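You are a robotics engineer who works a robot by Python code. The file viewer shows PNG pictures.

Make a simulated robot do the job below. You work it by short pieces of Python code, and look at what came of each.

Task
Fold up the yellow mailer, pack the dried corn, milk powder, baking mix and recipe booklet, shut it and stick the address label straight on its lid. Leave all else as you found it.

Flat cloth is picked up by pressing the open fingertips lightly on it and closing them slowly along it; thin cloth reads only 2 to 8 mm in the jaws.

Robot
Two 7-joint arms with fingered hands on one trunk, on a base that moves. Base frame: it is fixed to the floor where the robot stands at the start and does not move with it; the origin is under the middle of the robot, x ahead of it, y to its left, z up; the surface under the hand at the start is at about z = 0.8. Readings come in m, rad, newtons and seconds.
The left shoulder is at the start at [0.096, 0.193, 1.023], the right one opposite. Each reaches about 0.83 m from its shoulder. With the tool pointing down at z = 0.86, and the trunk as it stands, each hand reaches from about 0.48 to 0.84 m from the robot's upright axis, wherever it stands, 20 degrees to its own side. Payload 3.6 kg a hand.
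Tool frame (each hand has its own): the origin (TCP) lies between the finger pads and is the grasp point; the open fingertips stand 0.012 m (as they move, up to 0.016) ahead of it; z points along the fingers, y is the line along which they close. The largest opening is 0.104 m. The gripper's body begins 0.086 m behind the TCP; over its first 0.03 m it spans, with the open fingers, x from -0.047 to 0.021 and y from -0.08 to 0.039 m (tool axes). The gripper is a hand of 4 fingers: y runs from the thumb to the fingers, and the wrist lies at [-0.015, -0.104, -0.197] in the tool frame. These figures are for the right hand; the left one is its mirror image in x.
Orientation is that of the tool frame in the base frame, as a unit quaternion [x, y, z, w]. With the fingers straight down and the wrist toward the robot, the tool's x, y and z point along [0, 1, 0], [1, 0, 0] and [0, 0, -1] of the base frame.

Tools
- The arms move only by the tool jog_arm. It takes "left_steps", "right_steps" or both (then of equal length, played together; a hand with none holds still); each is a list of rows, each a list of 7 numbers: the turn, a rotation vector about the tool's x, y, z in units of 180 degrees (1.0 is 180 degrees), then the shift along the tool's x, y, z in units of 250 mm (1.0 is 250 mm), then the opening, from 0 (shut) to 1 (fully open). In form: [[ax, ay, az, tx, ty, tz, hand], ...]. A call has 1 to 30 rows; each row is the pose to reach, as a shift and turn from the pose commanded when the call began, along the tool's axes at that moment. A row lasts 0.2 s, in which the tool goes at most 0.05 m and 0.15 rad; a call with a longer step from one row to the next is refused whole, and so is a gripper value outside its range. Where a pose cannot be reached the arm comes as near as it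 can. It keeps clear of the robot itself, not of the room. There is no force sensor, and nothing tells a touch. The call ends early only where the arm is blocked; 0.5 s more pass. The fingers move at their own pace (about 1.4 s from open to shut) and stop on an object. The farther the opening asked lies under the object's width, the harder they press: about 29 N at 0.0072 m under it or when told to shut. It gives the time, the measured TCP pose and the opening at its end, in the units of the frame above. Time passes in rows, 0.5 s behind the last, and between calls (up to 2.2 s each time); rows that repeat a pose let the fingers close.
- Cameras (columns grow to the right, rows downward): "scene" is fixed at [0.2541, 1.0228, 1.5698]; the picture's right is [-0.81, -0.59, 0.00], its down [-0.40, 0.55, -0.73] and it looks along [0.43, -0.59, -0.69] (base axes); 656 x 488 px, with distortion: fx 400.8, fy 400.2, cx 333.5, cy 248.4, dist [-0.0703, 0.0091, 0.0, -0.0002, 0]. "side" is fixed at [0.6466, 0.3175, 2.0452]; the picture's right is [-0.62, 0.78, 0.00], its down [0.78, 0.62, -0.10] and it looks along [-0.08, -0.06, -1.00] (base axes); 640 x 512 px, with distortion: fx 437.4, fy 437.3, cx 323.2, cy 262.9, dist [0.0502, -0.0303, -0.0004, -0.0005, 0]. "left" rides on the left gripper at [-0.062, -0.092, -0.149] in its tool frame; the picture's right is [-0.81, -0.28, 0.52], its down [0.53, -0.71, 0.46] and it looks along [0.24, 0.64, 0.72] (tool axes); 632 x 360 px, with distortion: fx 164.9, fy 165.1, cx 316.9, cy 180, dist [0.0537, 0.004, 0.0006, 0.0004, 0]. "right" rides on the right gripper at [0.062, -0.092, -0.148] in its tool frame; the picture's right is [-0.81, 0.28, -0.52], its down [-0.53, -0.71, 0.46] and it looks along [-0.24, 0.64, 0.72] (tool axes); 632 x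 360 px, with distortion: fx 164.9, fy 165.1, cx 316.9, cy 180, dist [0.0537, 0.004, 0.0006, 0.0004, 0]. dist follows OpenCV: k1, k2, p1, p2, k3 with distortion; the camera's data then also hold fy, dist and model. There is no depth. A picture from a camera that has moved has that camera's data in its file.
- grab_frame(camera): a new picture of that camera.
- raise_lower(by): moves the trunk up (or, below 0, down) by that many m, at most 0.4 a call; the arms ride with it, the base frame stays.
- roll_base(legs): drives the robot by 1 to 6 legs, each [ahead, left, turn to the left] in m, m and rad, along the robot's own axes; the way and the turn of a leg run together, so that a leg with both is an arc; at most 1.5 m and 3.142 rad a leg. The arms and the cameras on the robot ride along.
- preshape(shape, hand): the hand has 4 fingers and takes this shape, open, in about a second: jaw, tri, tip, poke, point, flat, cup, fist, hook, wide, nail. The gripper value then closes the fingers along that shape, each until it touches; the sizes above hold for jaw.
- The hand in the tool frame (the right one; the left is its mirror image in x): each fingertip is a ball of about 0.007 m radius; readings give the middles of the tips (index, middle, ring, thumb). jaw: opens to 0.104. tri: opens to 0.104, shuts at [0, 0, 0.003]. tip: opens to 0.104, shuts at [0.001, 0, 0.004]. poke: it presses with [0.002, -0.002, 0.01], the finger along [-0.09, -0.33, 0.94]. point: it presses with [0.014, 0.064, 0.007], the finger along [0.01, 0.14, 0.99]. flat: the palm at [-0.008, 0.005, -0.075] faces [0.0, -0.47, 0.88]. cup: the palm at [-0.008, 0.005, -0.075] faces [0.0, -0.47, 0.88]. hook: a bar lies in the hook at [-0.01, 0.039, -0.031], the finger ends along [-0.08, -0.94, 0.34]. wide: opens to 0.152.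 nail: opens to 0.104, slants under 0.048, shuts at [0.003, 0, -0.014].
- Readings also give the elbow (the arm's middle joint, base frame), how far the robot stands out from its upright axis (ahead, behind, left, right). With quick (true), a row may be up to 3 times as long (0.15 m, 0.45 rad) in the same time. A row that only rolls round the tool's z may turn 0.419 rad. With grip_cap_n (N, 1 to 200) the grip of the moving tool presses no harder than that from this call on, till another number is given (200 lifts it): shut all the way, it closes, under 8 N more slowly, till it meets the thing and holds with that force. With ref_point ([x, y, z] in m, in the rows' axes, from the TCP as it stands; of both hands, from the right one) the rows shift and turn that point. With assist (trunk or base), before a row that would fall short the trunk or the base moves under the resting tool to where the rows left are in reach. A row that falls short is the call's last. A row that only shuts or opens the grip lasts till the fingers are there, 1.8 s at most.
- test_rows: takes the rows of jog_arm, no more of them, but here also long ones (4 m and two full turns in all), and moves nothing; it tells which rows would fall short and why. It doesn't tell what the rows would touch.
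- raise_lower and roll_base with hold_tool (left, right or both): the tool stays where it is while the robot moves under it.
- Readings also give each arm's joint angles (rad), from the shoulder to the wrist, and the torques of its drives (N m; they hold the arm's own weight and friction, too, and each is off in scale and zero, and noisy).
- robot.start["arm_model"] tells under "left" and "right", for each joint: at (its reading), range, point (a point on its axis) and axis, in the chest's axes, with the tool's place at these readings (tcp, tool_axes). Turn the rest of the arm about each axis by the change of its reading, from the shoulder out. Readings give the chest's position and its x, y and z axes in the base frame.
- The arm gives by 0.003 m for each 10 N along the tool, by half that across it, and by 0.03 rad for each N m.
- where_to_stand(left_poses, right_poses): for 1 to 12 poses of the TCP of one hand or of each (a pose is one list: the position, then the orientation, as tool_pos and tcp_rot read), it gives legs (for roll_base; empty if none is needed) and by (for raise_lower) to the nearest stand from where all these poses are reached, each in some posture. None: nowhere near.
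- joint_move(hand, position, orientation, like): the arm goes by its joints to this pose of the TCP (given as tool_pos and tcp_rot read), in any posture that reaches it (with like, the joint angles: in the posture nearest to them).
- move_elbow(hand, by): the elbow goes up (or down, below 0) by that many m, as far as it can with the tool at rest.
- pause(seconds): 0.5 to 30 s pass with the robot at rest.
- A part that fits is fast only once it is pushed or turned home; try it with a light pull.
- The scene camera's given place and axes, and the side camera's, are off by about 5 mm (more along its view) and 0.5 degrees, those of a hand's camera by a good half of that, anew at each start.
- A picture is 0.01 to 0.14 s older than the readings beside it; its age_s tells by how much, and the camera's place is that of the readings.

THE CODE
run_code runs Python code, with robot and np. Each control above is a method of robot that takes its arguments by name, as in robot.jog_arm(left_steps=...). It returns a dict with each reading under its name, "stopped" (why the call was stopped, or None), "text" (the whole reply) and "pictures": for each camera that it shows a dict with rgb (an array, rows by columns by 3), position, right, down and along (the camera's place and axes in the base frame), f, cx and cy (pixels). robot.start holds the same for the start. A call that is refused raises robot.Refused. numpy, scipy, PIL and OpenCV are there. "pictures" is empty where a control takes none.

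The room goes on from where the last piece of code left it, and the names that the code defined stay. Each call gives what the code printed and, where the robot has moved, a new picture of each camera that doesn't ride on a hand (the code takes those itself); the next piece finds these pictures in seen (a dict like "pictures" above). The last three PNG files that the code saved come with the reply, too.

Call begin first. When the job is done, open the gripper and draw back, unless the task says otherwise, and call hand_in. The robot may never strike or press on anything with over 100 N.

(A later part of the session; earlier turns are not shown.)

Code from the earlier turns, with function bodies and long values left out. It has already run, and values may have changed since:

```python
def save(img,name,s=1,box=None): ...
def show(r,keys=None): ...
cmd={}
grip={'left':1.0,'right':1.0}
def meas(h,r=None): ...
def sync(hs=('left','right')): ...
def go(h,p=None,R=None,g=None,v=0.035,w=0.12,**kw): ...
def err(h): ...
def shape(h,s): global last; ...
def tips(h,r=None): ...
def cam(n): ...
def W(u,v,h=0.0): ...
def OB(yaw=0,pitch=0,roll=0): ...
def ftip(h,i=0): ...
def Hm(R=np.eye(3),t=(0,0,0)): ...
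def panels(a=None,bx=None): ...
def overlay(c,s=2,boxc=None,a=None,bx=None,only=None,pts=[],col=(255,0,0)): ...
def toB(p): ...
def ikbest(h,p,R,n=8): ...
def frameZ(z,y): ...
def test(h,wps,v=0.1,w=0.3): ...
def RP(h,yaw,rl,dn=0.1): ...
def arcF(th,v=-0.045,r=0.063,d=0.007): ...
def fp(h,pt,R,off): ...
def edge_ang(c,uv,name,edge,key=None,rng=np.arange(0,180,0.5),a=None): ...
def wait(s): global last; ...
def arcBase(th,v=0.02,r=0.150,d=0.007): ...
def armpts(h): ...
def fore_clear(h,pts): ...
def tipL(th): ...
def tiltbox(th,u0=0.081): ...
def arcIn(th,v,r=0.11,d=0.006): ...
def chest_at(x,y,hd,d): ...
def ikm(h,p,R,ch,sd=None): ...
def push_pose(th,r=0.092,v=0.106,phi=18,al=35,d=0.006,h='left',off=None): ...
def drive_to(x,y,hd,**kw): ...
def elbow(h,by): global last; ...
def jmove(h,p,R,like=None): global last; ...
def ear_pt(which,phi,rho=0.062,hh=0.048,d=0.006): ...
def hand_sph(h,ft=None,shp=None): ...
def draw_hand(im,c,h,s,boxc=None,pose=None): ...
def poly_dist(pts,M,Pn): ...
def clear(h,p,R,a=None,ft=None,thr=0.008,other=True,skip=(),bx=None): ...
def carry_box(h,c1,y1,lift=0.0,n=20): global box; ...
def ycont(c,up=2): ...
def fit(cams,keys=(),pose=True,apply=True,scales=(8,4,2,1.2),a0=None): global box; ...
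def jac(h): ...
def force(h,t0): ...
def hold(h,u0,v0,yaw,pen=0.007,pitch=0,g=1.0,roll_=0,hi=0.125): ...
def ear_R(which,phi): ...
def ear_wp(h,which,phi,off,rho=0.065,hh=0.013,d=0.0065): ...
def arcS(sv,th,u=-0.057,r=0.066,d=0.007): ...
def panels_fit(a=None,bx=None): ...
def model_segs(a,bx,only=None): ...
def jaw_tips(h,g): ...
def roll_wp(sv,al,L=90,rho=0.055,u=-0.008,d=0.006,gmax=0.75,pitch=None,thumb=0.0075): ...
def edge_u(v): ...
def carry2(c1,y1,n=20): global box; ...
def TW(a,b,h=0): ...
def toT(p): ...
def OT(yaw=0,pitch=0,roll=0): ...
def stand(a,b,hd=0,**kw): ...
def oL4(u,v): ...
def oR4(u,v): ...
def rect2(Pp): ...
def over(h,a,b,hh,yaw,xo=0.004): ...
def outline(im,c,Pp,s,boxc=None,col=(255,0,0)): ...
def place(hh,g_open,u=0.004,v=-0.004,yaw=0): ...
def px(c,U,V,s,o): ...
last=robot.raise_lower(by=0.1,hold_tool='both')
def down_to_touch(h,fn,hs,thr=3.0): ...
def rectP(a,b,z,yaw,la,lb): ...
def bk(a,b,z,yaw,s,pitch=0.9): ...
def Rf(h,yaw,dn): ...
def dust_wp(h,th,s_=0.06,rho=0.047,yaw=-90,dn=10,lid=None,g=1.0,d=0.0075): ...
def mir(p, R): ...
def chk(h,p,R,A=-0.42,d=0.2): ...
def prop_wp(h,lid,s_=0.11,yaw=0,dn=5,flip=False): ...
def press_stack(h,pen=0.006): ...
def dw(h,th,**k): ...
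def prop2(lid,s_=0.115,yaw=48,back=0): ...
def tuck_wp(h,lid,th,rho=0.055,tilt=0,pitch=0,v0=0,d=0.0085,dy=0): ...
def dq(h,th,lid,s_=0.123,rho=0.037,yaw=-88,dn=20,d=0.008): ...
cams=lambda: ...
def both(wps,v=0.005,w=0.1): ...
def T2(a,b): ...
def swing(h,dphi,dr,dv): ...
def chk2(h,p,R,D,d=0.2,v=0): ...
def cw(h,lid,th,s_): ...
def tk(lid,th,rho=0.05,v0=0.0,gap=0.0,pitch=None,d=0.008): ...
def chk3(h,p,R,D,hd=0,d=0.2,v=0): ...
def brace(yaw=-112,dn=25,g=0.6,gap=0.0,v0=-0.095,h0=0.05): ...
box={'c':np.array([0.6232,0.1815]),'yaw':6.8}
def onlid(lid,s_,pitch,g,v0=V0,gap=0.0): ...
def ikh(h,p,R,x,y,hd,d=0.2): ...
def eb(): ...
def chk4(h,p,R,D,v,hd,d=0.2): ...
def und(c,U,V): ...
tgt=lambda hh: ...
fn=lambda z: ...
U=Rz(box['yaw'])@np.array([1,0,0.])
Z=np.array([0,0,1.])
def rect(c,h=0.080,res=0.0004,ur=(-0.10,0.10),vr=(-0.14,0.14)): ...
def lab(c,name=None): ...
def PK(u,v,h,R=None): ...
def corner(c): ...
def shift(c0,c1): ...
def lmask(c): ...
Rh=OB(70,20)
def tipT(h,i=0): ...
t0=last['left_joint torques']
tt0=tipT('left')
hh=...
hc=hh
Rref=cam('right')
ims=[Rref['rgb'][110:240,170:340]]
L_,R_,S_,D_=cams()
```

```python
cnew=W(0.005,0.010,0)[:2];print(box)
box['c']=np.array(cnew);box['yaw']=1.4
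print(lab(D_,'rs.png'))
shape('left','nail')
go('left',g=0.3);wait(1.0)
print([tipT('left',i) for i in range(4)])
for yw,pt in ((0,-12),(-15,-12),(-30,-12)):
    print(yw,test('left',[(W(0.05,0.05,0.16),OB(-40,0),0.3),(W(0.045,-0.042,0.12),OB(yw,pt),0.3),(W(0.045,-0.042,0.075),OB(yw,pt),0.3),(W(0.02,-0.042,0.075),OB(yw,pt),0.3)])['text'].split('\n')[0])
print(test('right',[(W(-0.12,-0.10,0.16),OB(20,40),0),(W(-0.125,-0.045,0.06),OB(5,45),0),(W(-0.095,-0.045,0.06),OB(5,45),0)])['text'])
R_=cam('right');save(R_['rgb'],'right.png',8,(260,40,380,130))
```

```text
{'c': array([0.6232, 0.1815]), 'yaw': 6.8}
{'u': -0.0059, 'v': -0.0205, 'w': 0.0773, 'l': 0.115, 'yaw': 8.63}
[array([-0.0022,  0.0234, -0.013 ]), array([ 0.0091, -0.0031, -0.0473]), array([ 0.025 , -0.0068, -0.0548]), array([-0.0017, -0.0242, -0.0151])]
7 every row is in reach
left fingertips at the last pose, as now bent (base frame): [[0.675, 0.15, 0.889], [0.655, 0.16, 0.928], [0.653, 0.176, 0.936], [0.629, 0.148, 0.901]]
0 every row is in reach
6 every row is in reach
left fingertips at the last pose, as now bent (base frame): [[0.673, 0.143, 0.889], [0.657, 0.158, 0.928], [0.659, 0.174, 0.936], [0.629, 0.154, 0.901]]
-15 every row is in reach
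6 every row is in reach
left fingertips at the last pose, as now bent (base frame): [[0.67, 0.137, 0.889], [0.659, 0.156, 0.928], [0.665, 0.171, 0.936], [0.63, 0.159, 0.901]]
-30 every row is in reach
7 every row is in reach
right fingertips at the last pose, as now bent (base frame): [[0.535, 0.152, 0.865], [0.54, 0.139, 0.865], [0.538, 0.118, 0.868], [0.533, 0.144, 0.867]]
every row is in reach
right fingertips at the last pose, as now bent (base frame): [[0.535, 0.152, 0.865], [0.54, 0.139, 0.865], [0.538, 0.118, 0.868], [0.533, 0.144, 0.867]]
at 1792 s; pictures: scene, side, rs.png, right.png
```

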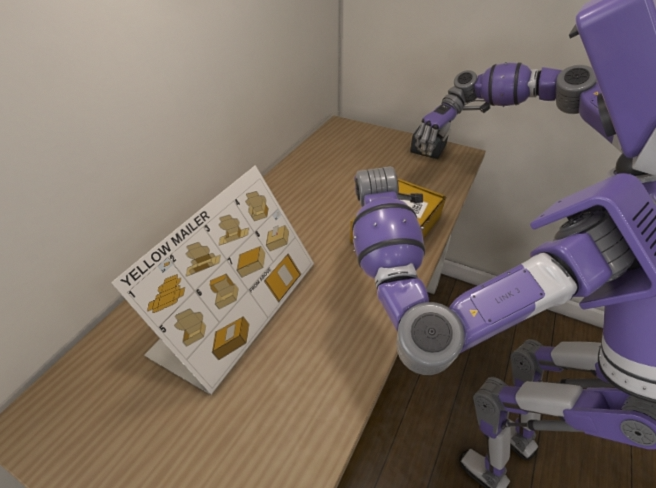

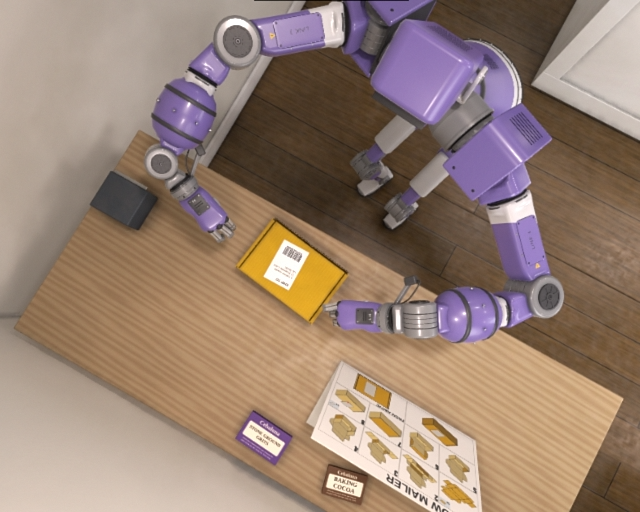

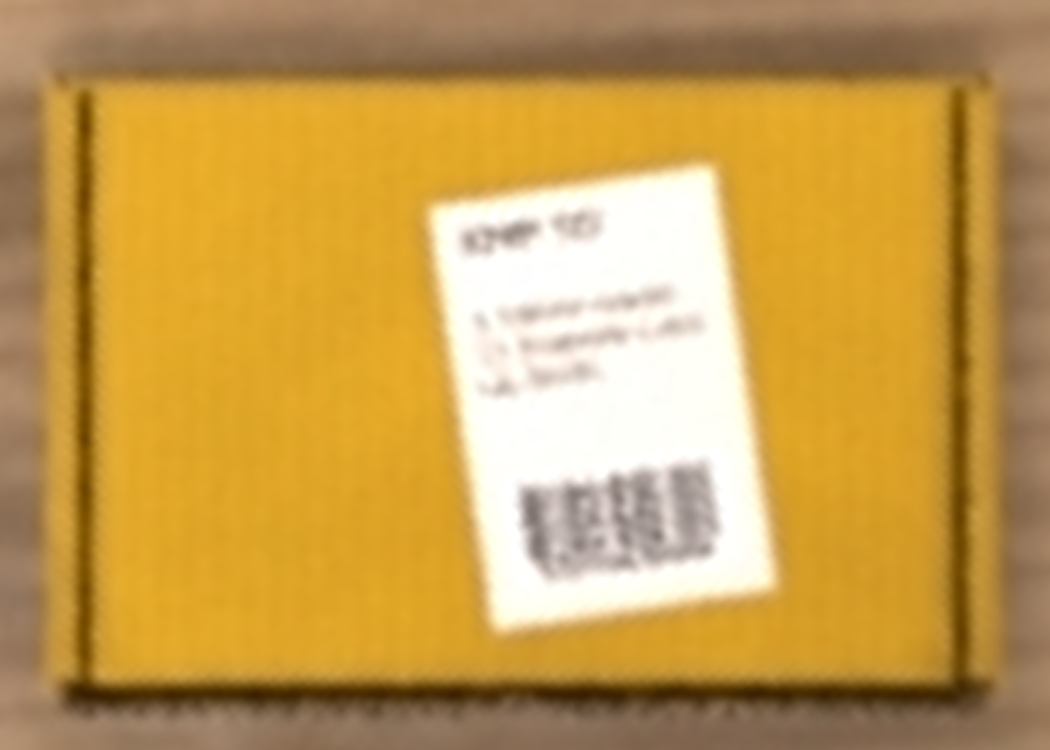

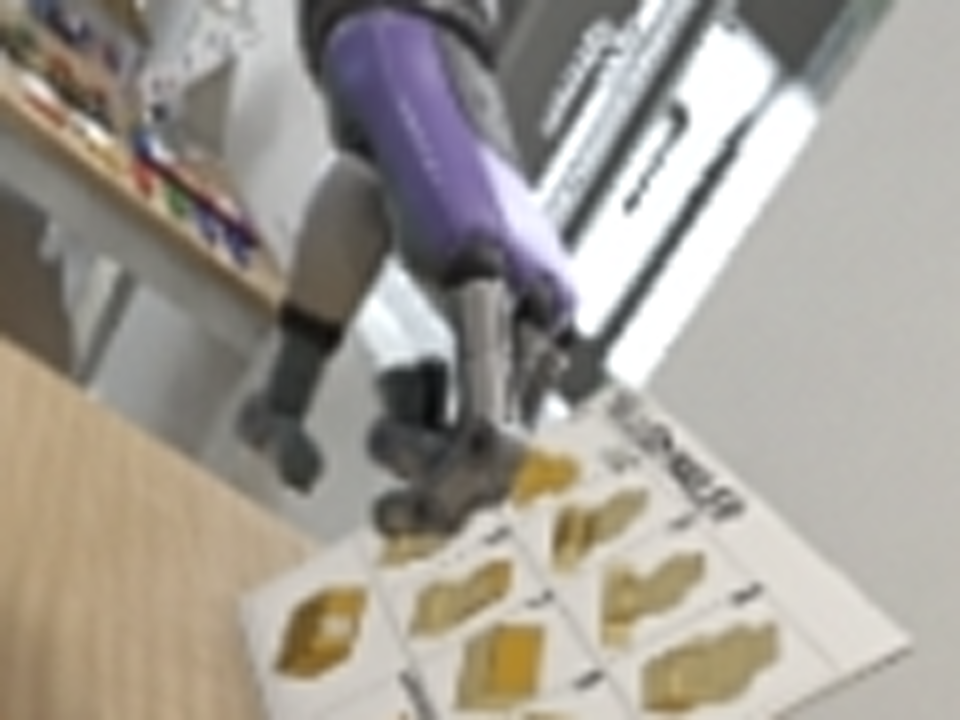

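```python
Rs=OB(5,45)
go('right',W(-0.12,-0.10,0.17),OB(20,40),0,v=0.03)
go('right',W(-0.13,-0.045,0.12),Rs,0,v=0.02)
go('right',W(-0.125,-0.045,0.065),Rs,0,v=0.015)
go('right',W(-0.104,-0.045,0.065),Rs,0,v=0.005)
print(err('right'),[np.round(toB(t),4) for t in tips('right')],last['stopped'])
nb=np.array([-0.0022,0.0234,-0.013]);RN=OB(-5,-10)
def NL(u,v,h,R=None):
    R=RN if R is None else R
    return W(u,v,h)-R@nb,R
go('left',W(0.05,0.05,0.16),OB(-40,0),0.3,v=0.03)
go('left',*NL(0.068,-0.040,0.13),v=0.02)
go('left',*NL(0.068,-0.040,0.10),v=0.008)
print(err('left'),[np.round(toB(t),4) for t in tips('left')],last['stopped']);show(last)
L_,R_,S_,D_=cams()
save(L_['rgb'],'left.png',2);save(R_['rgb'],'right.png',2);save(S_['rgb'],'scene.png',6,(330,130,480,280))
```

```text
(array([  5. , -41.1,  39.2]), array([-0.7,  4.6, 12.7])) [array([-0.0999, -0.0787,  0.102 ]), array([-0.0912, -0.0905,  0.1036]), array([-0.0893, -0.1111,  0.1076]), array([-0.0983, -0.0863,  0.1051])] None
(array([-0.1,  0.4,  1.2]), array([-0.2, -0.1,  0. ])) [array([ 0.0679, -0.0395,  0.1013]), array([ 0.0487, -0.0264,  0.1396]), array([ 0.0478, -0.0104,  0.1476]), array([ 0.0216, -0.035 ,  0.1115])] None
left [0.6707 0.1579 0.8978] [ 0.726  0.682 -0.06  -0.062] w 0.0308 q [ 1.64  0.34 -0.95  1.51  0.65 -1.71  1.  ] elb [0.47 0.42 1.02]
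right [0.5289 0.1033 0.9093] [0.545 0.764 0.283 0.198] w 0.0002 q [ 1.99  0.86 -2.04  2.35 -0.41 -0.98  1.83] elb [ 0.26 -0.24  1.1 ]
chest [0.1209, 0.2195, 1.1459] 30.5 trav [-0.369, 0.167] base [0.0616, 0.2348, -0.242] stop None
at 1802 s; pictures: scene, side, left.png, right.png, scene.png
```

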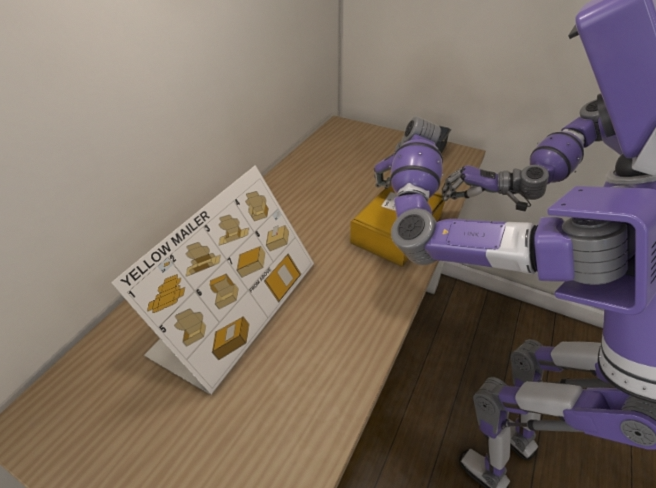

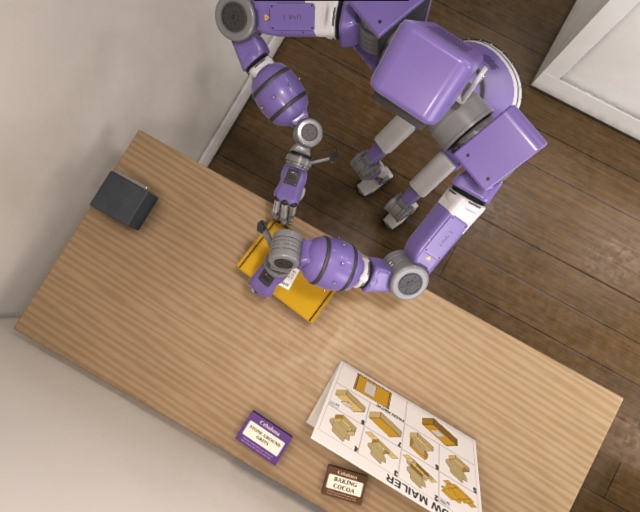

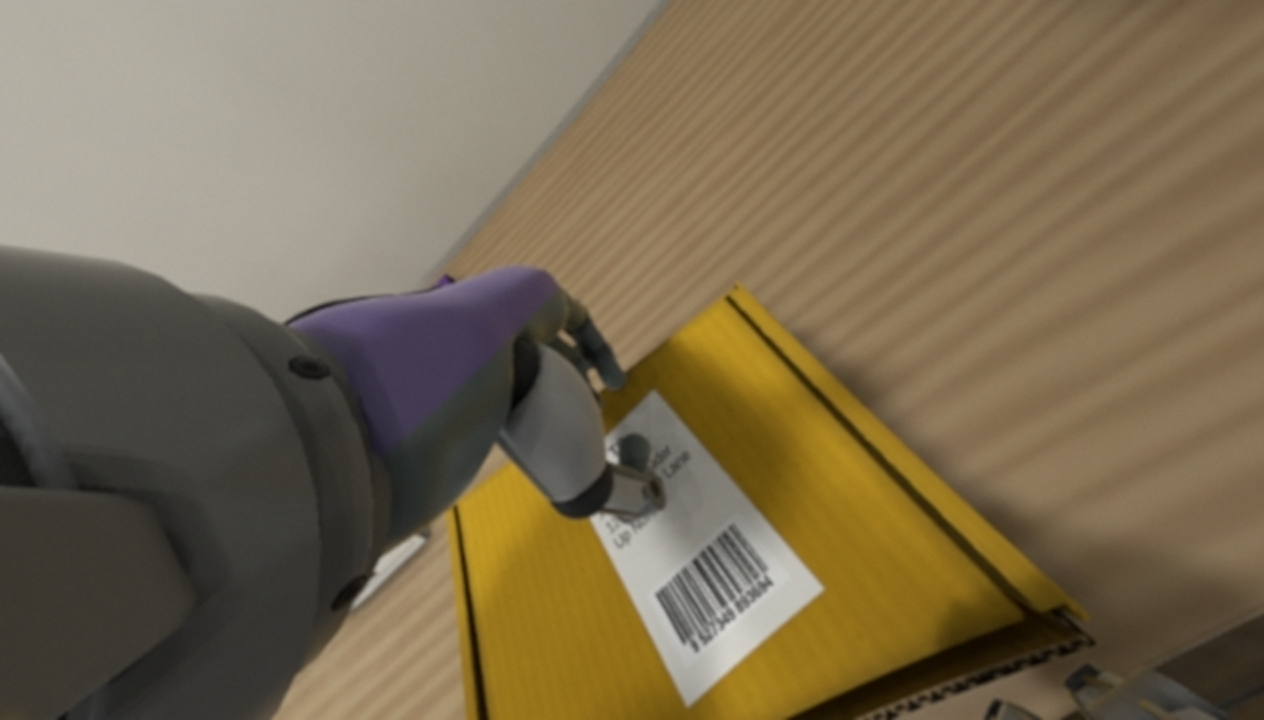

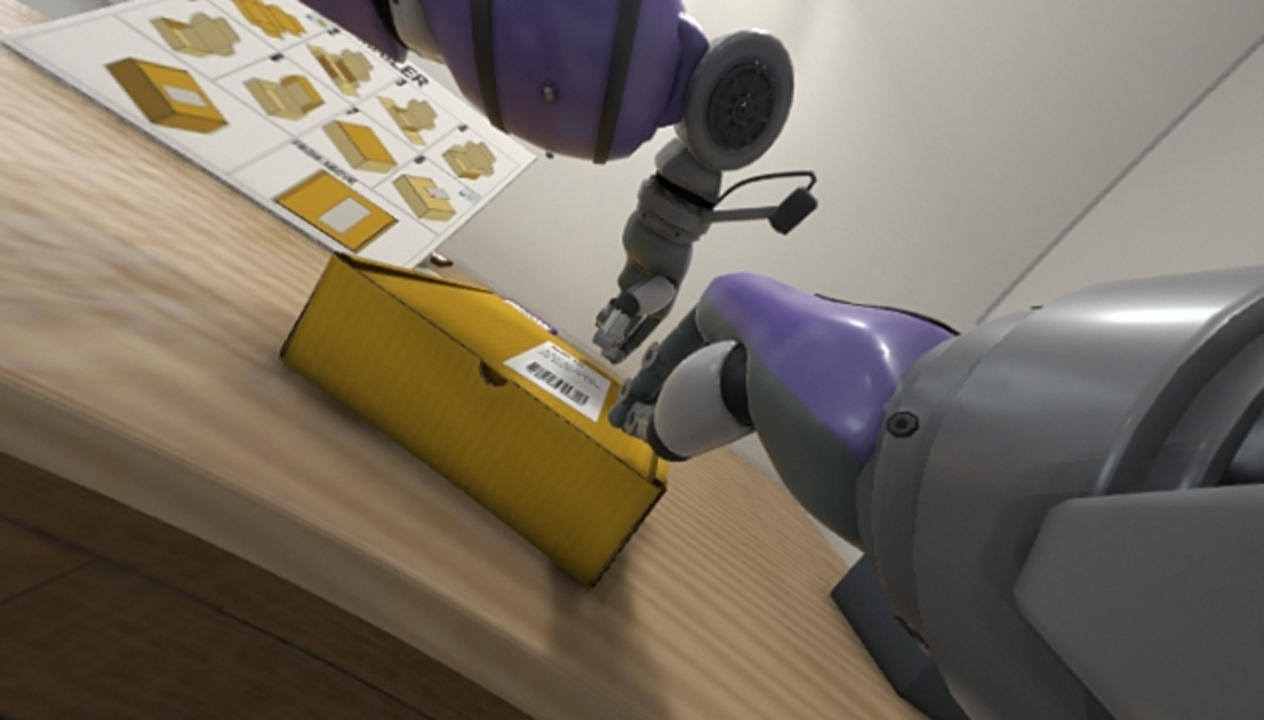

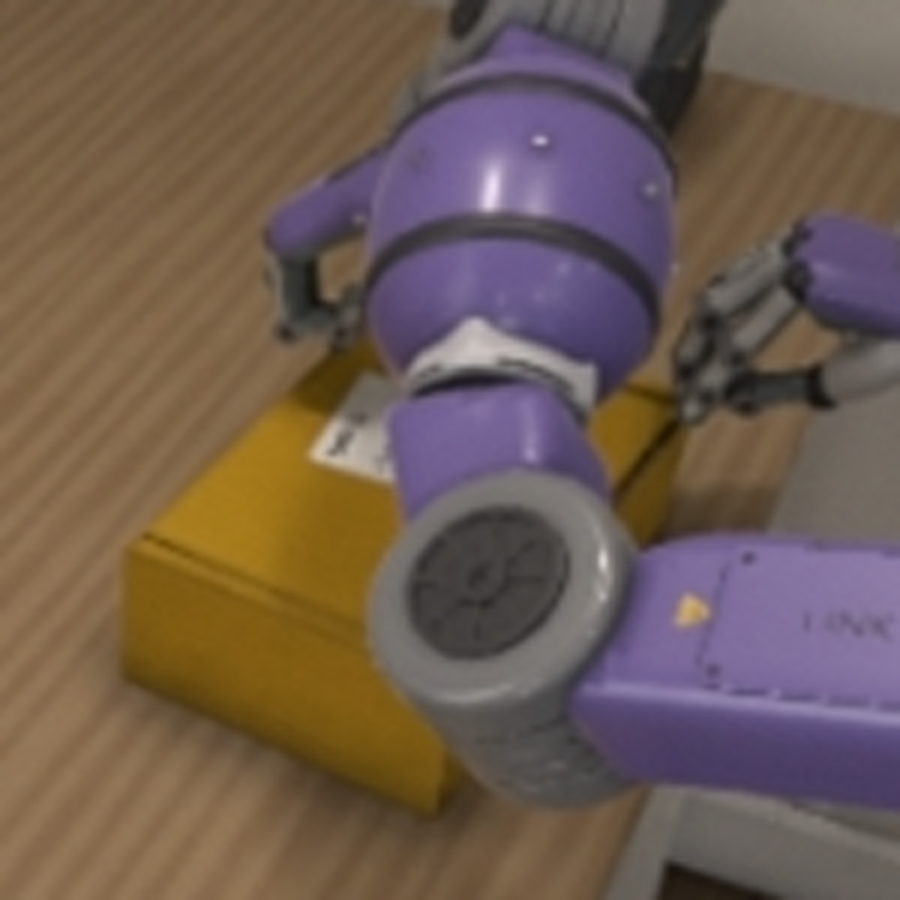

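```python
print(last['text'][:300])
print(toT(np.array([0.26,-0.24,1.1])))
sync(['right']);grip['right']=0
go('right',cmd['right'][0]-0.015*U+0.02*Z,cmd['right'][1],0,v=0.015)
elbow('right',-0.15);grip['right']=0;show(last)
print(test('right',[(W(-0.125,-0.045,0.12),Rs,0),(W(-0.125,-0.045,0.065),Rs,0),(W(-0.095,-0.045,0.065),Rs,0)])['text'])
```

```text
clock: 1802.3
left_tool_pos: [0.6707, 0.1579, 0.8978]
left_tcp_rot: [0.726, 0.682, -0.06, -0.062]
left_width: 0.0308
left_shape: nail
left_fingertips: [[-0.0022, 0.0234, -0.013], [0.0091, -0.0031, -0.0473], [0.025, -0.0068, -0.0548], [-0.0017, -0.0242, -0.0151]]
left_joint angles: [1.642, 0.342, -0.
[-0.28302758 -0.30592619  0.2962    ]
right elbow [0.1669, -0.2216, 0.9614] [1.115, 0.878, -1.033, 2.436, -0.079, -0.864, 1.051] None
left [0.6707 0.158  0.8979] [ 0.726  0.682 -0.06  -0.062] w 0.0308 q [ 1.64  0.34 -0.95  1.5   0.65 -1.71  1.  ] elb [0.47 0.42 1.02]
right [0.5143 0.1017 0.9293] [0.545 0.764 0.282 0.197] w 0.0002 q [ 1.12  0.88 -1.03  2.44 -0.08 -0.86  1.05] elb [ 0.17 -0.22  0.96]
chest [0.12, 0.2215, 1.1465] 30.5 trav [-0.369, 0.167] base [0.0616, 0.2348, -0.242] stop None
3 every row is in reach
right fingertips at the last pose, as now bent (base frame): [[0.536, 0.152, 0.869], [0.542, 0.139, 0.87], [0.54, 0.118, 0.873], [0.535, 0.144, 0.872]]
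every row is in reach
right fingertips at the last pose, as now bent (base frame): [[0.536, 0.152, 0.869], [0.542, 0.139, 0.87], [0.54, 0.118, 0.873], [0.535, 0.144, 0.872]]
at 1805 s; pictures: scene, side
```

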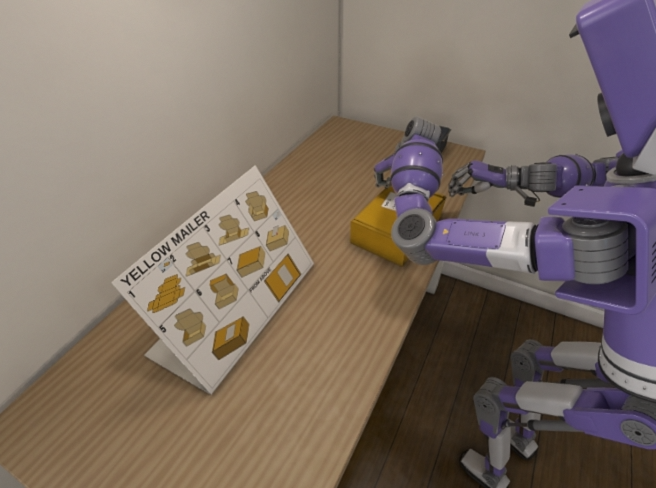

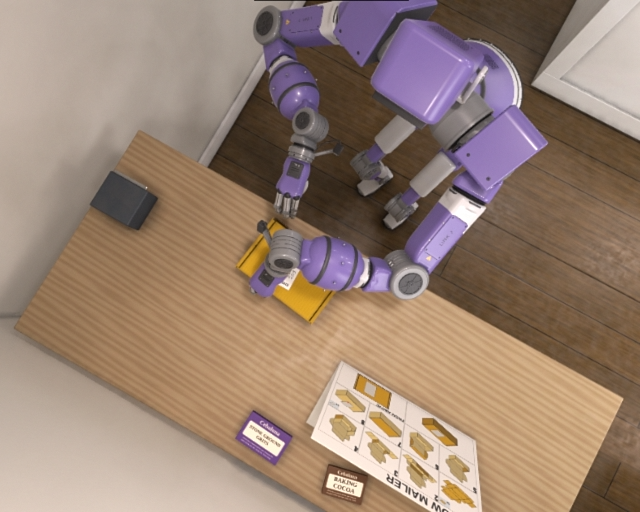

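```python
print(robot.start['arm_model']['right']['joints'][3] if 'joints' in robot.start['arm_model']['right'] else '')
Rs=OB(12,45)
go('right',W(-0.115,-0.07,0.085),OB(15,42),0,v=0.012);print(err('right'));show(last)
if np.abs(err('right')[0]).max()<4:
    go('right',W(-0.112,-0.042,0.065),Rs,0,v=0.012);print(err('right'))
print([np.round(toB(t),4) for t in tips('right')])
L_,R_,S_,D_=cams()
save(R_['rgb'],'right.png',2);save(S_['rgb'],'scene.png',6,(330,130,480,280))
```

```text
(array([-0.2, -0.1,  1. ]), array([-0.2,  0. ,  0.2]))
left [0.6707 0.1579 0.8979] [ 0.726  0.682 -0.06  -0.062] w 0.0308 q [ 1.64  0.34 -0.95  1.5   0.65 -1.71  1.  ] elb [0.47 0.42 1.02]
right [0.5135 0.1191 0.8913] [0.558 0.749 0.286 0.215] w 0.0002 q [ 0.97  0.77 -1.05  2.37 -0.32 -0.86  1.08] elb [ 0.16 -0.19  0.92]
chest [0.1201, 0.2215, 1.1465] 30.5 trav [-0.369, 0.167] base [0.0616, 0.2348, -0.242] stop None
(array([1. , 0.1, 1. ]), array([-0.4,  0.1,  0.2]))
[array([-0.11  , -0.0344,  0.0639]), array([-0.1027, -0.0471,  0.066 ]), array([-0.1031, -0.0678,  0.0699]), array([-0.1094, -0.0422,  0.067 ])]
at 1807 s; pictures: scene, side, right.png, scene.png
```

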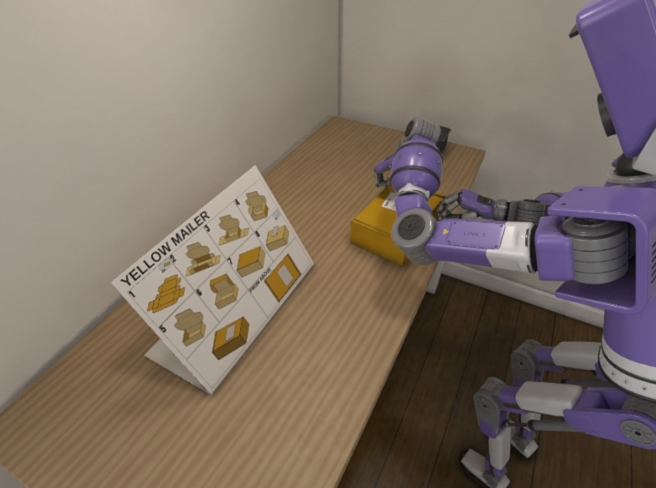

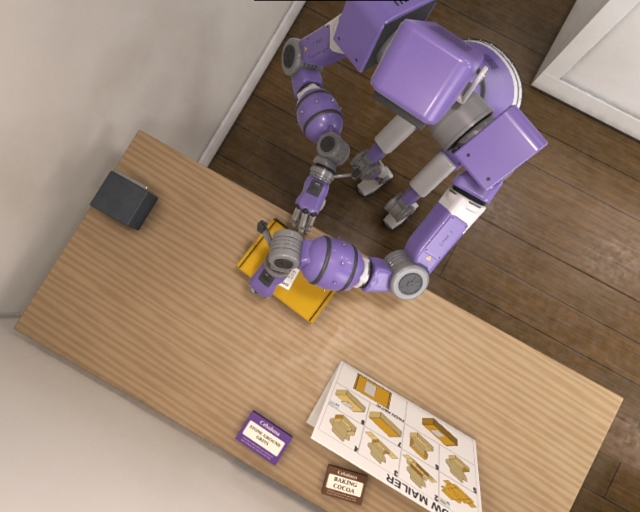

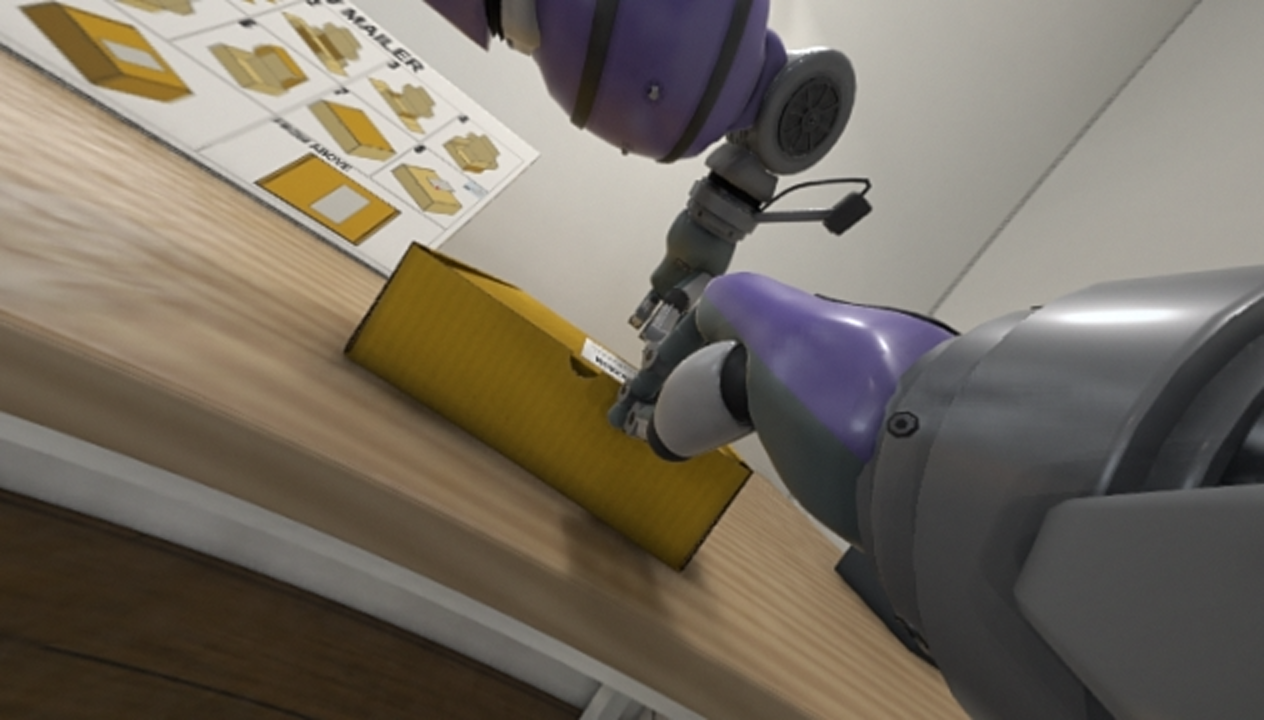

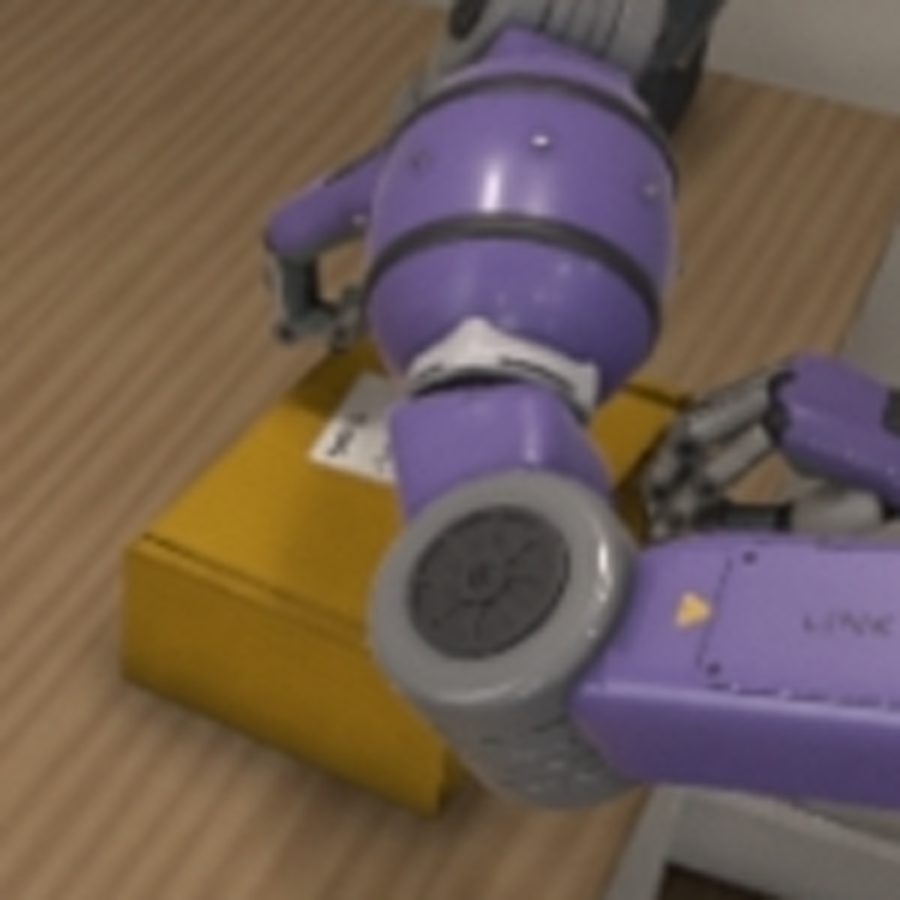

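```python
go('right',W(-0.105,-0.032,0.065),Rs,0,v=0.003);print(err('right'))
go('left',*NL(0.069,-0.040,0.096),v=0.003);go('left',*NL(0.069,-0.040,0.094),v=0.002)
t0=last['left_joint torques'];tt0=tipT('left')
for hh in np.arange(0.092,0.082,-0.0008):
    go('left',*NL(0.069,-0.040,hh),v=0.002);ff=force('left',t0);d=tipT('left')-tt0
    print(round(hh,4),err('left')[0],ff,d*1000)
    if np.linalg.norm(d)>0.0004 or ff[2]<-2.5: break
hc=hh
L_,R_,S_,D_=cams()
save(L_['rgb'],'left.png',6,(240,130,440,360));save(S_['rgb'],'scene.png',10,(345,170,425,240))
```

```text
(array([ 0.3, -0.8, -0.7]), array([-0.3, -0.1,  0.1]))
0.092 [ 0.1  0.2 -0.4] [ 0.  -0.1  0.1] [0. 0. 0.]
0.0912 [0.9 0.1 0. ] [-0.5 -0.3  0.2] [0. 0. 0.]
0.0904 [ 0.2 -0.   0. ] [-0.1 -0.2  0. ] [0. 0. 0.]
0.0896 [-0.6 -0.4 -1.3] [-0.6 -0.3  0.4] [0. 0. 0.]
0.0888 [-0.6 -0.4 -0.5] [-0.6 -0.5  0.9] [0. 0. 0.]
0.088 [0.8 0.2 0.6] [-0.2  0.1  0.1] [0. 0. 0.]
0.0872 [0.8 0.2 1.3] [-0.5  0.3  0.4] [0. 0. 0.]
0.0864 [-1.   0.2 -0.1] [-0.4 -0.3 -0.2] [0. 0. 0.]
0.0856 [-1.1  1.   0.2] [-0.6 -0.2  0. ] [0. 0. 0.]
0.0848 [-0.5  1.7  0.2] [-0.8  0.1  0.3] [0. 0. 0.]
0.084 [-0.4  1.7  0.7] [-0.9 -0.1 -0.9] [ 0.9 -0.1 -0.8]
at 1815 s; pictures: scene, side, left.png, scene.png
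```

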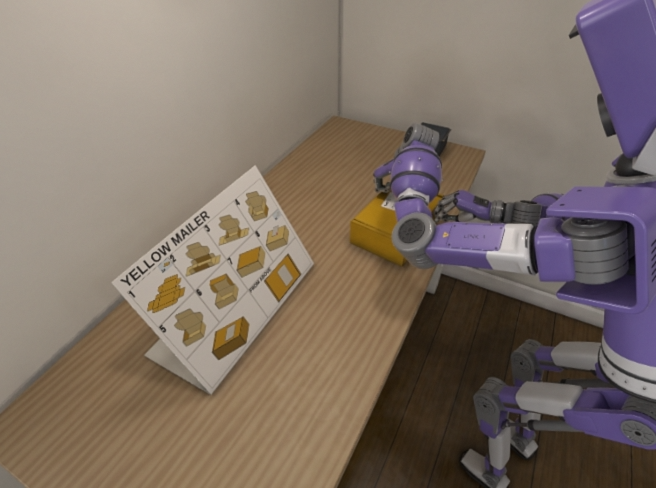

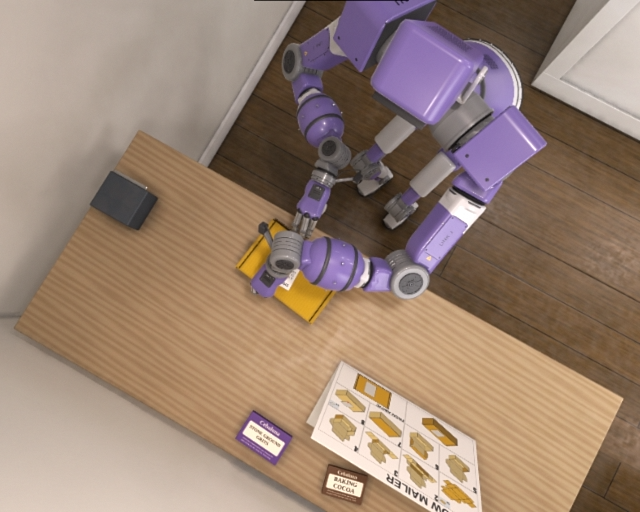

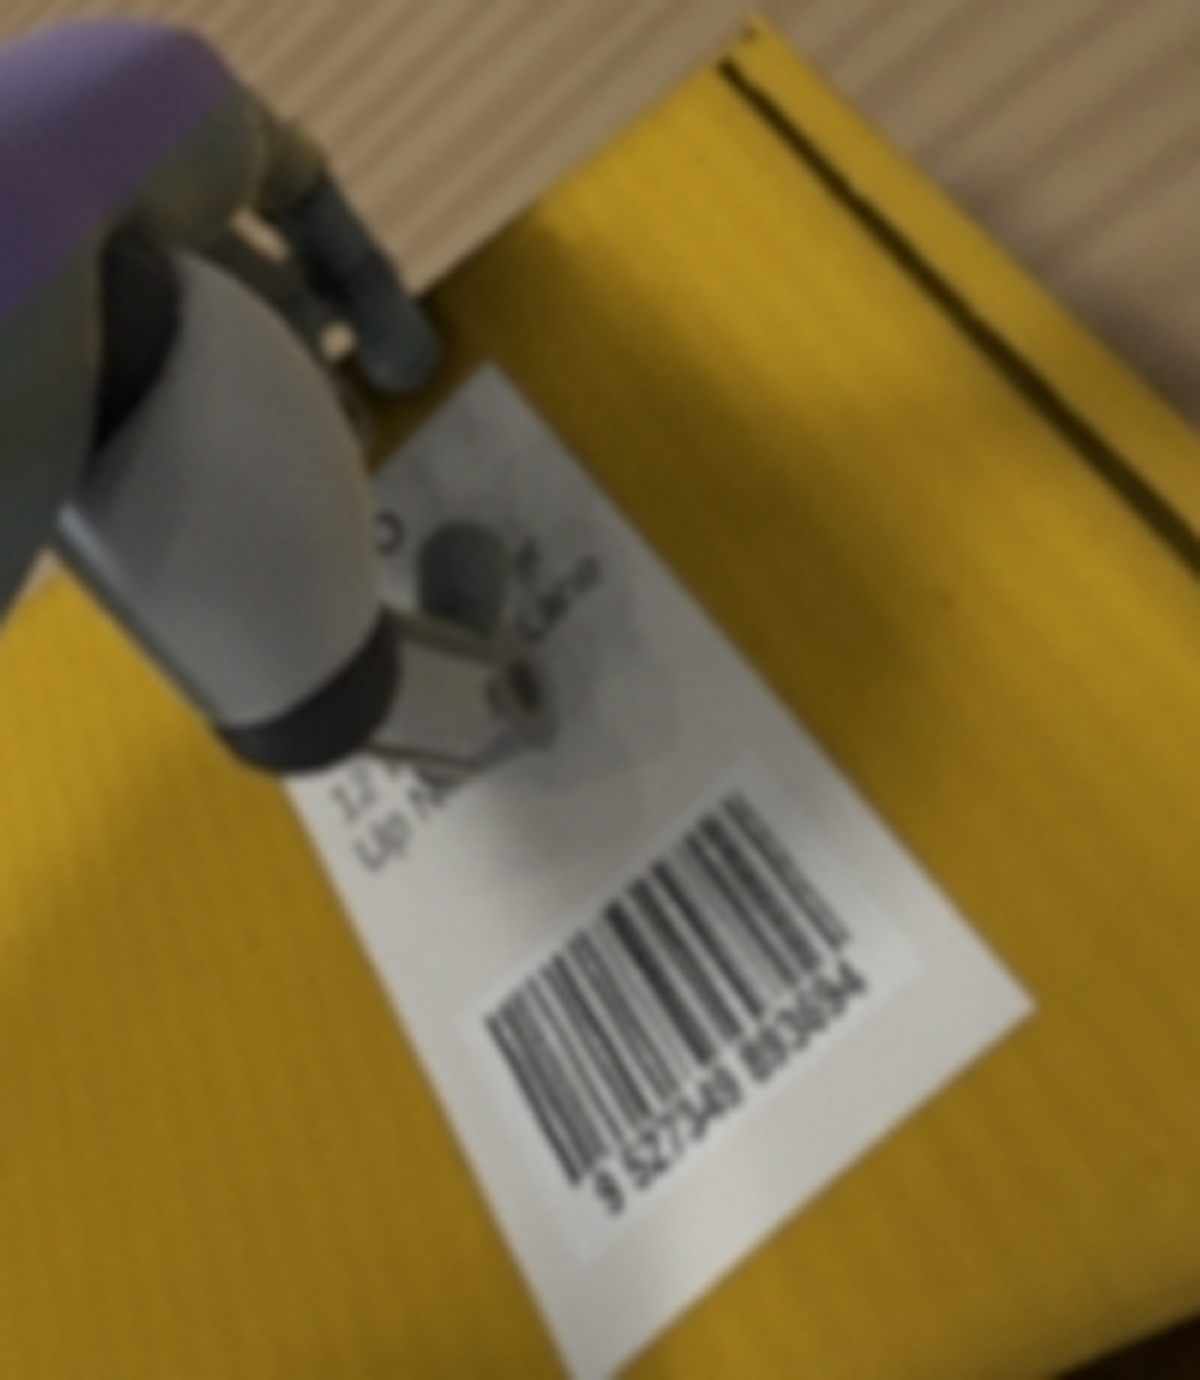

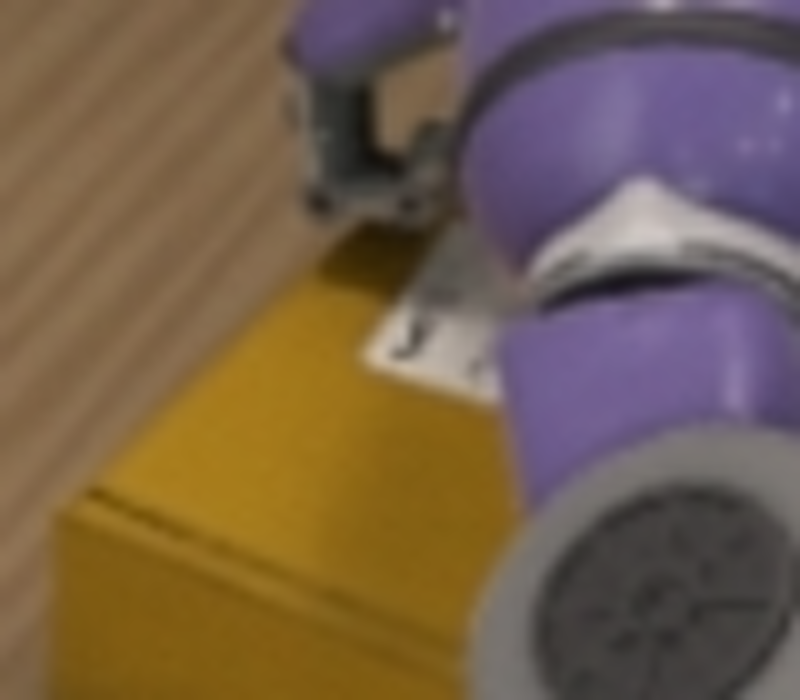

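```python
def labpx(c):
    # near corners of label and lid front in the rectified picture
    return rect(c)
go('left',*NL(0.067,-0.040,hc-0.0003),v=0.001);t0=last['left_joint torques'];tr0=last['right_joint torques']
ims=[]
for uu in np.arange(0.065,0.040,-0.002):
    go('left',*NL(uu,-0.040+(0.067-uu)*-0.1,hc-0.0003-(0.067-uu)*0.03),v=0.001);ff=force('left',t0);d=tipT('left')-tt0
    print(round(uu,4),err('left')[0],ff,d*1000,force('right',tr0),last['left_width'])
    ims.append(rect(cam('left'))[20:480,240:640])
    if ff[0]<-13 or ff[2]<-12: break
sel=[ims[i] for i in np.linspace(0,len(ims)-1,6).astype(int)]
save(np.vstack([np.hstack(sel[:3]),np.hstack(sel[3:])]),'seq.png',1.2)
L_,R_,S_,D_=cams()
save(L_['rgb'],'left.png',5,(240,130,440,360));save(S_['rgb'],'scene.png',10,(345,170,425,240))
```

```text
0.065 [0.9 0.7 0.7] [-1.2  2.  -0.8] [ 0.4 -0.3 -0.9] [ 1.5  1.  -0.6] 0.0309
0.063 [0.9 0.2 0.3] [ 0.4  1.  -0.9] [ 0.5 -1.2 -2.5] [0.3 0.3 0. ] 0.0321
0.061 [0.6 1.1 1.5] [-0.9  1.6 -1.3] [ 0.5  1.1 -0.9] [0.2 0.4 0.2] 0.0319
0.059 [1.8 0.3 1.6] [-1.5 -0.4 -2.5] [ 0.6 -0.9 -0.2] [-0.3  0.3 -0. ] 0.0309
0.057 [ 1.1 -0.2  0.9] [ 0.4 -0.8 -1.4] [ 0.3 -0.2 -1.1] [ 0.8  0.9 -0.1] 0.0318
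0.055 [ 1.  -0.9  1.5] [-0.9 -0.2 -2. ] [ 0.3 -0.2 -1.1] [-0.1  0.2 -0.1] 0.0312
0.053 [ 1.4 -0.5  2.2] [-0.7  0.9 -2.6] [ 0.3 -0.2 -1.1] [ 2.2  1.1 -0.5] 0.0313
0.051 [ 1.4 -0.3  2.3] [-1.   1.7 -2.8] [0.  0.2 0.9] [ 1.6  1.  -0.2] 0.0305
0.049 [ 1.1 -0.2  1.2] [-1.2  0.2 -2.3] [ 0.1 -0.1 -1.3] [-0.6  0.1  0.2] 0.0307
0.047 [1.3 0.1 1.1] [ 0.6 -0.5 -0.5] [ 0.1 -0.1 -1.3] [ 1.4  1.2 -0.8] 0.0312
0.045 [0.2 0.3 0.7] [ 0.3 -0.  -1.6] [ 0.1 -0.1 -1.3] [ 1.   0.6 -0.5] 0.0311
0.043 [ 1.5 -0.4  1.1] [-1.   1.3 -2. ] [ 0.1 -0.1 -1.3] [ 0.7  0.7 -0.2] 0.031
0.041 [0.1 0.1 0.5] [ 0.1 -0.5 -1. ] [ 0.1 -0.1 -1.3] [ 1.8  1.3 -0.3] 0.031
at 1827 s; pictures: scene, side, seq.png, left.png, scene.png
```

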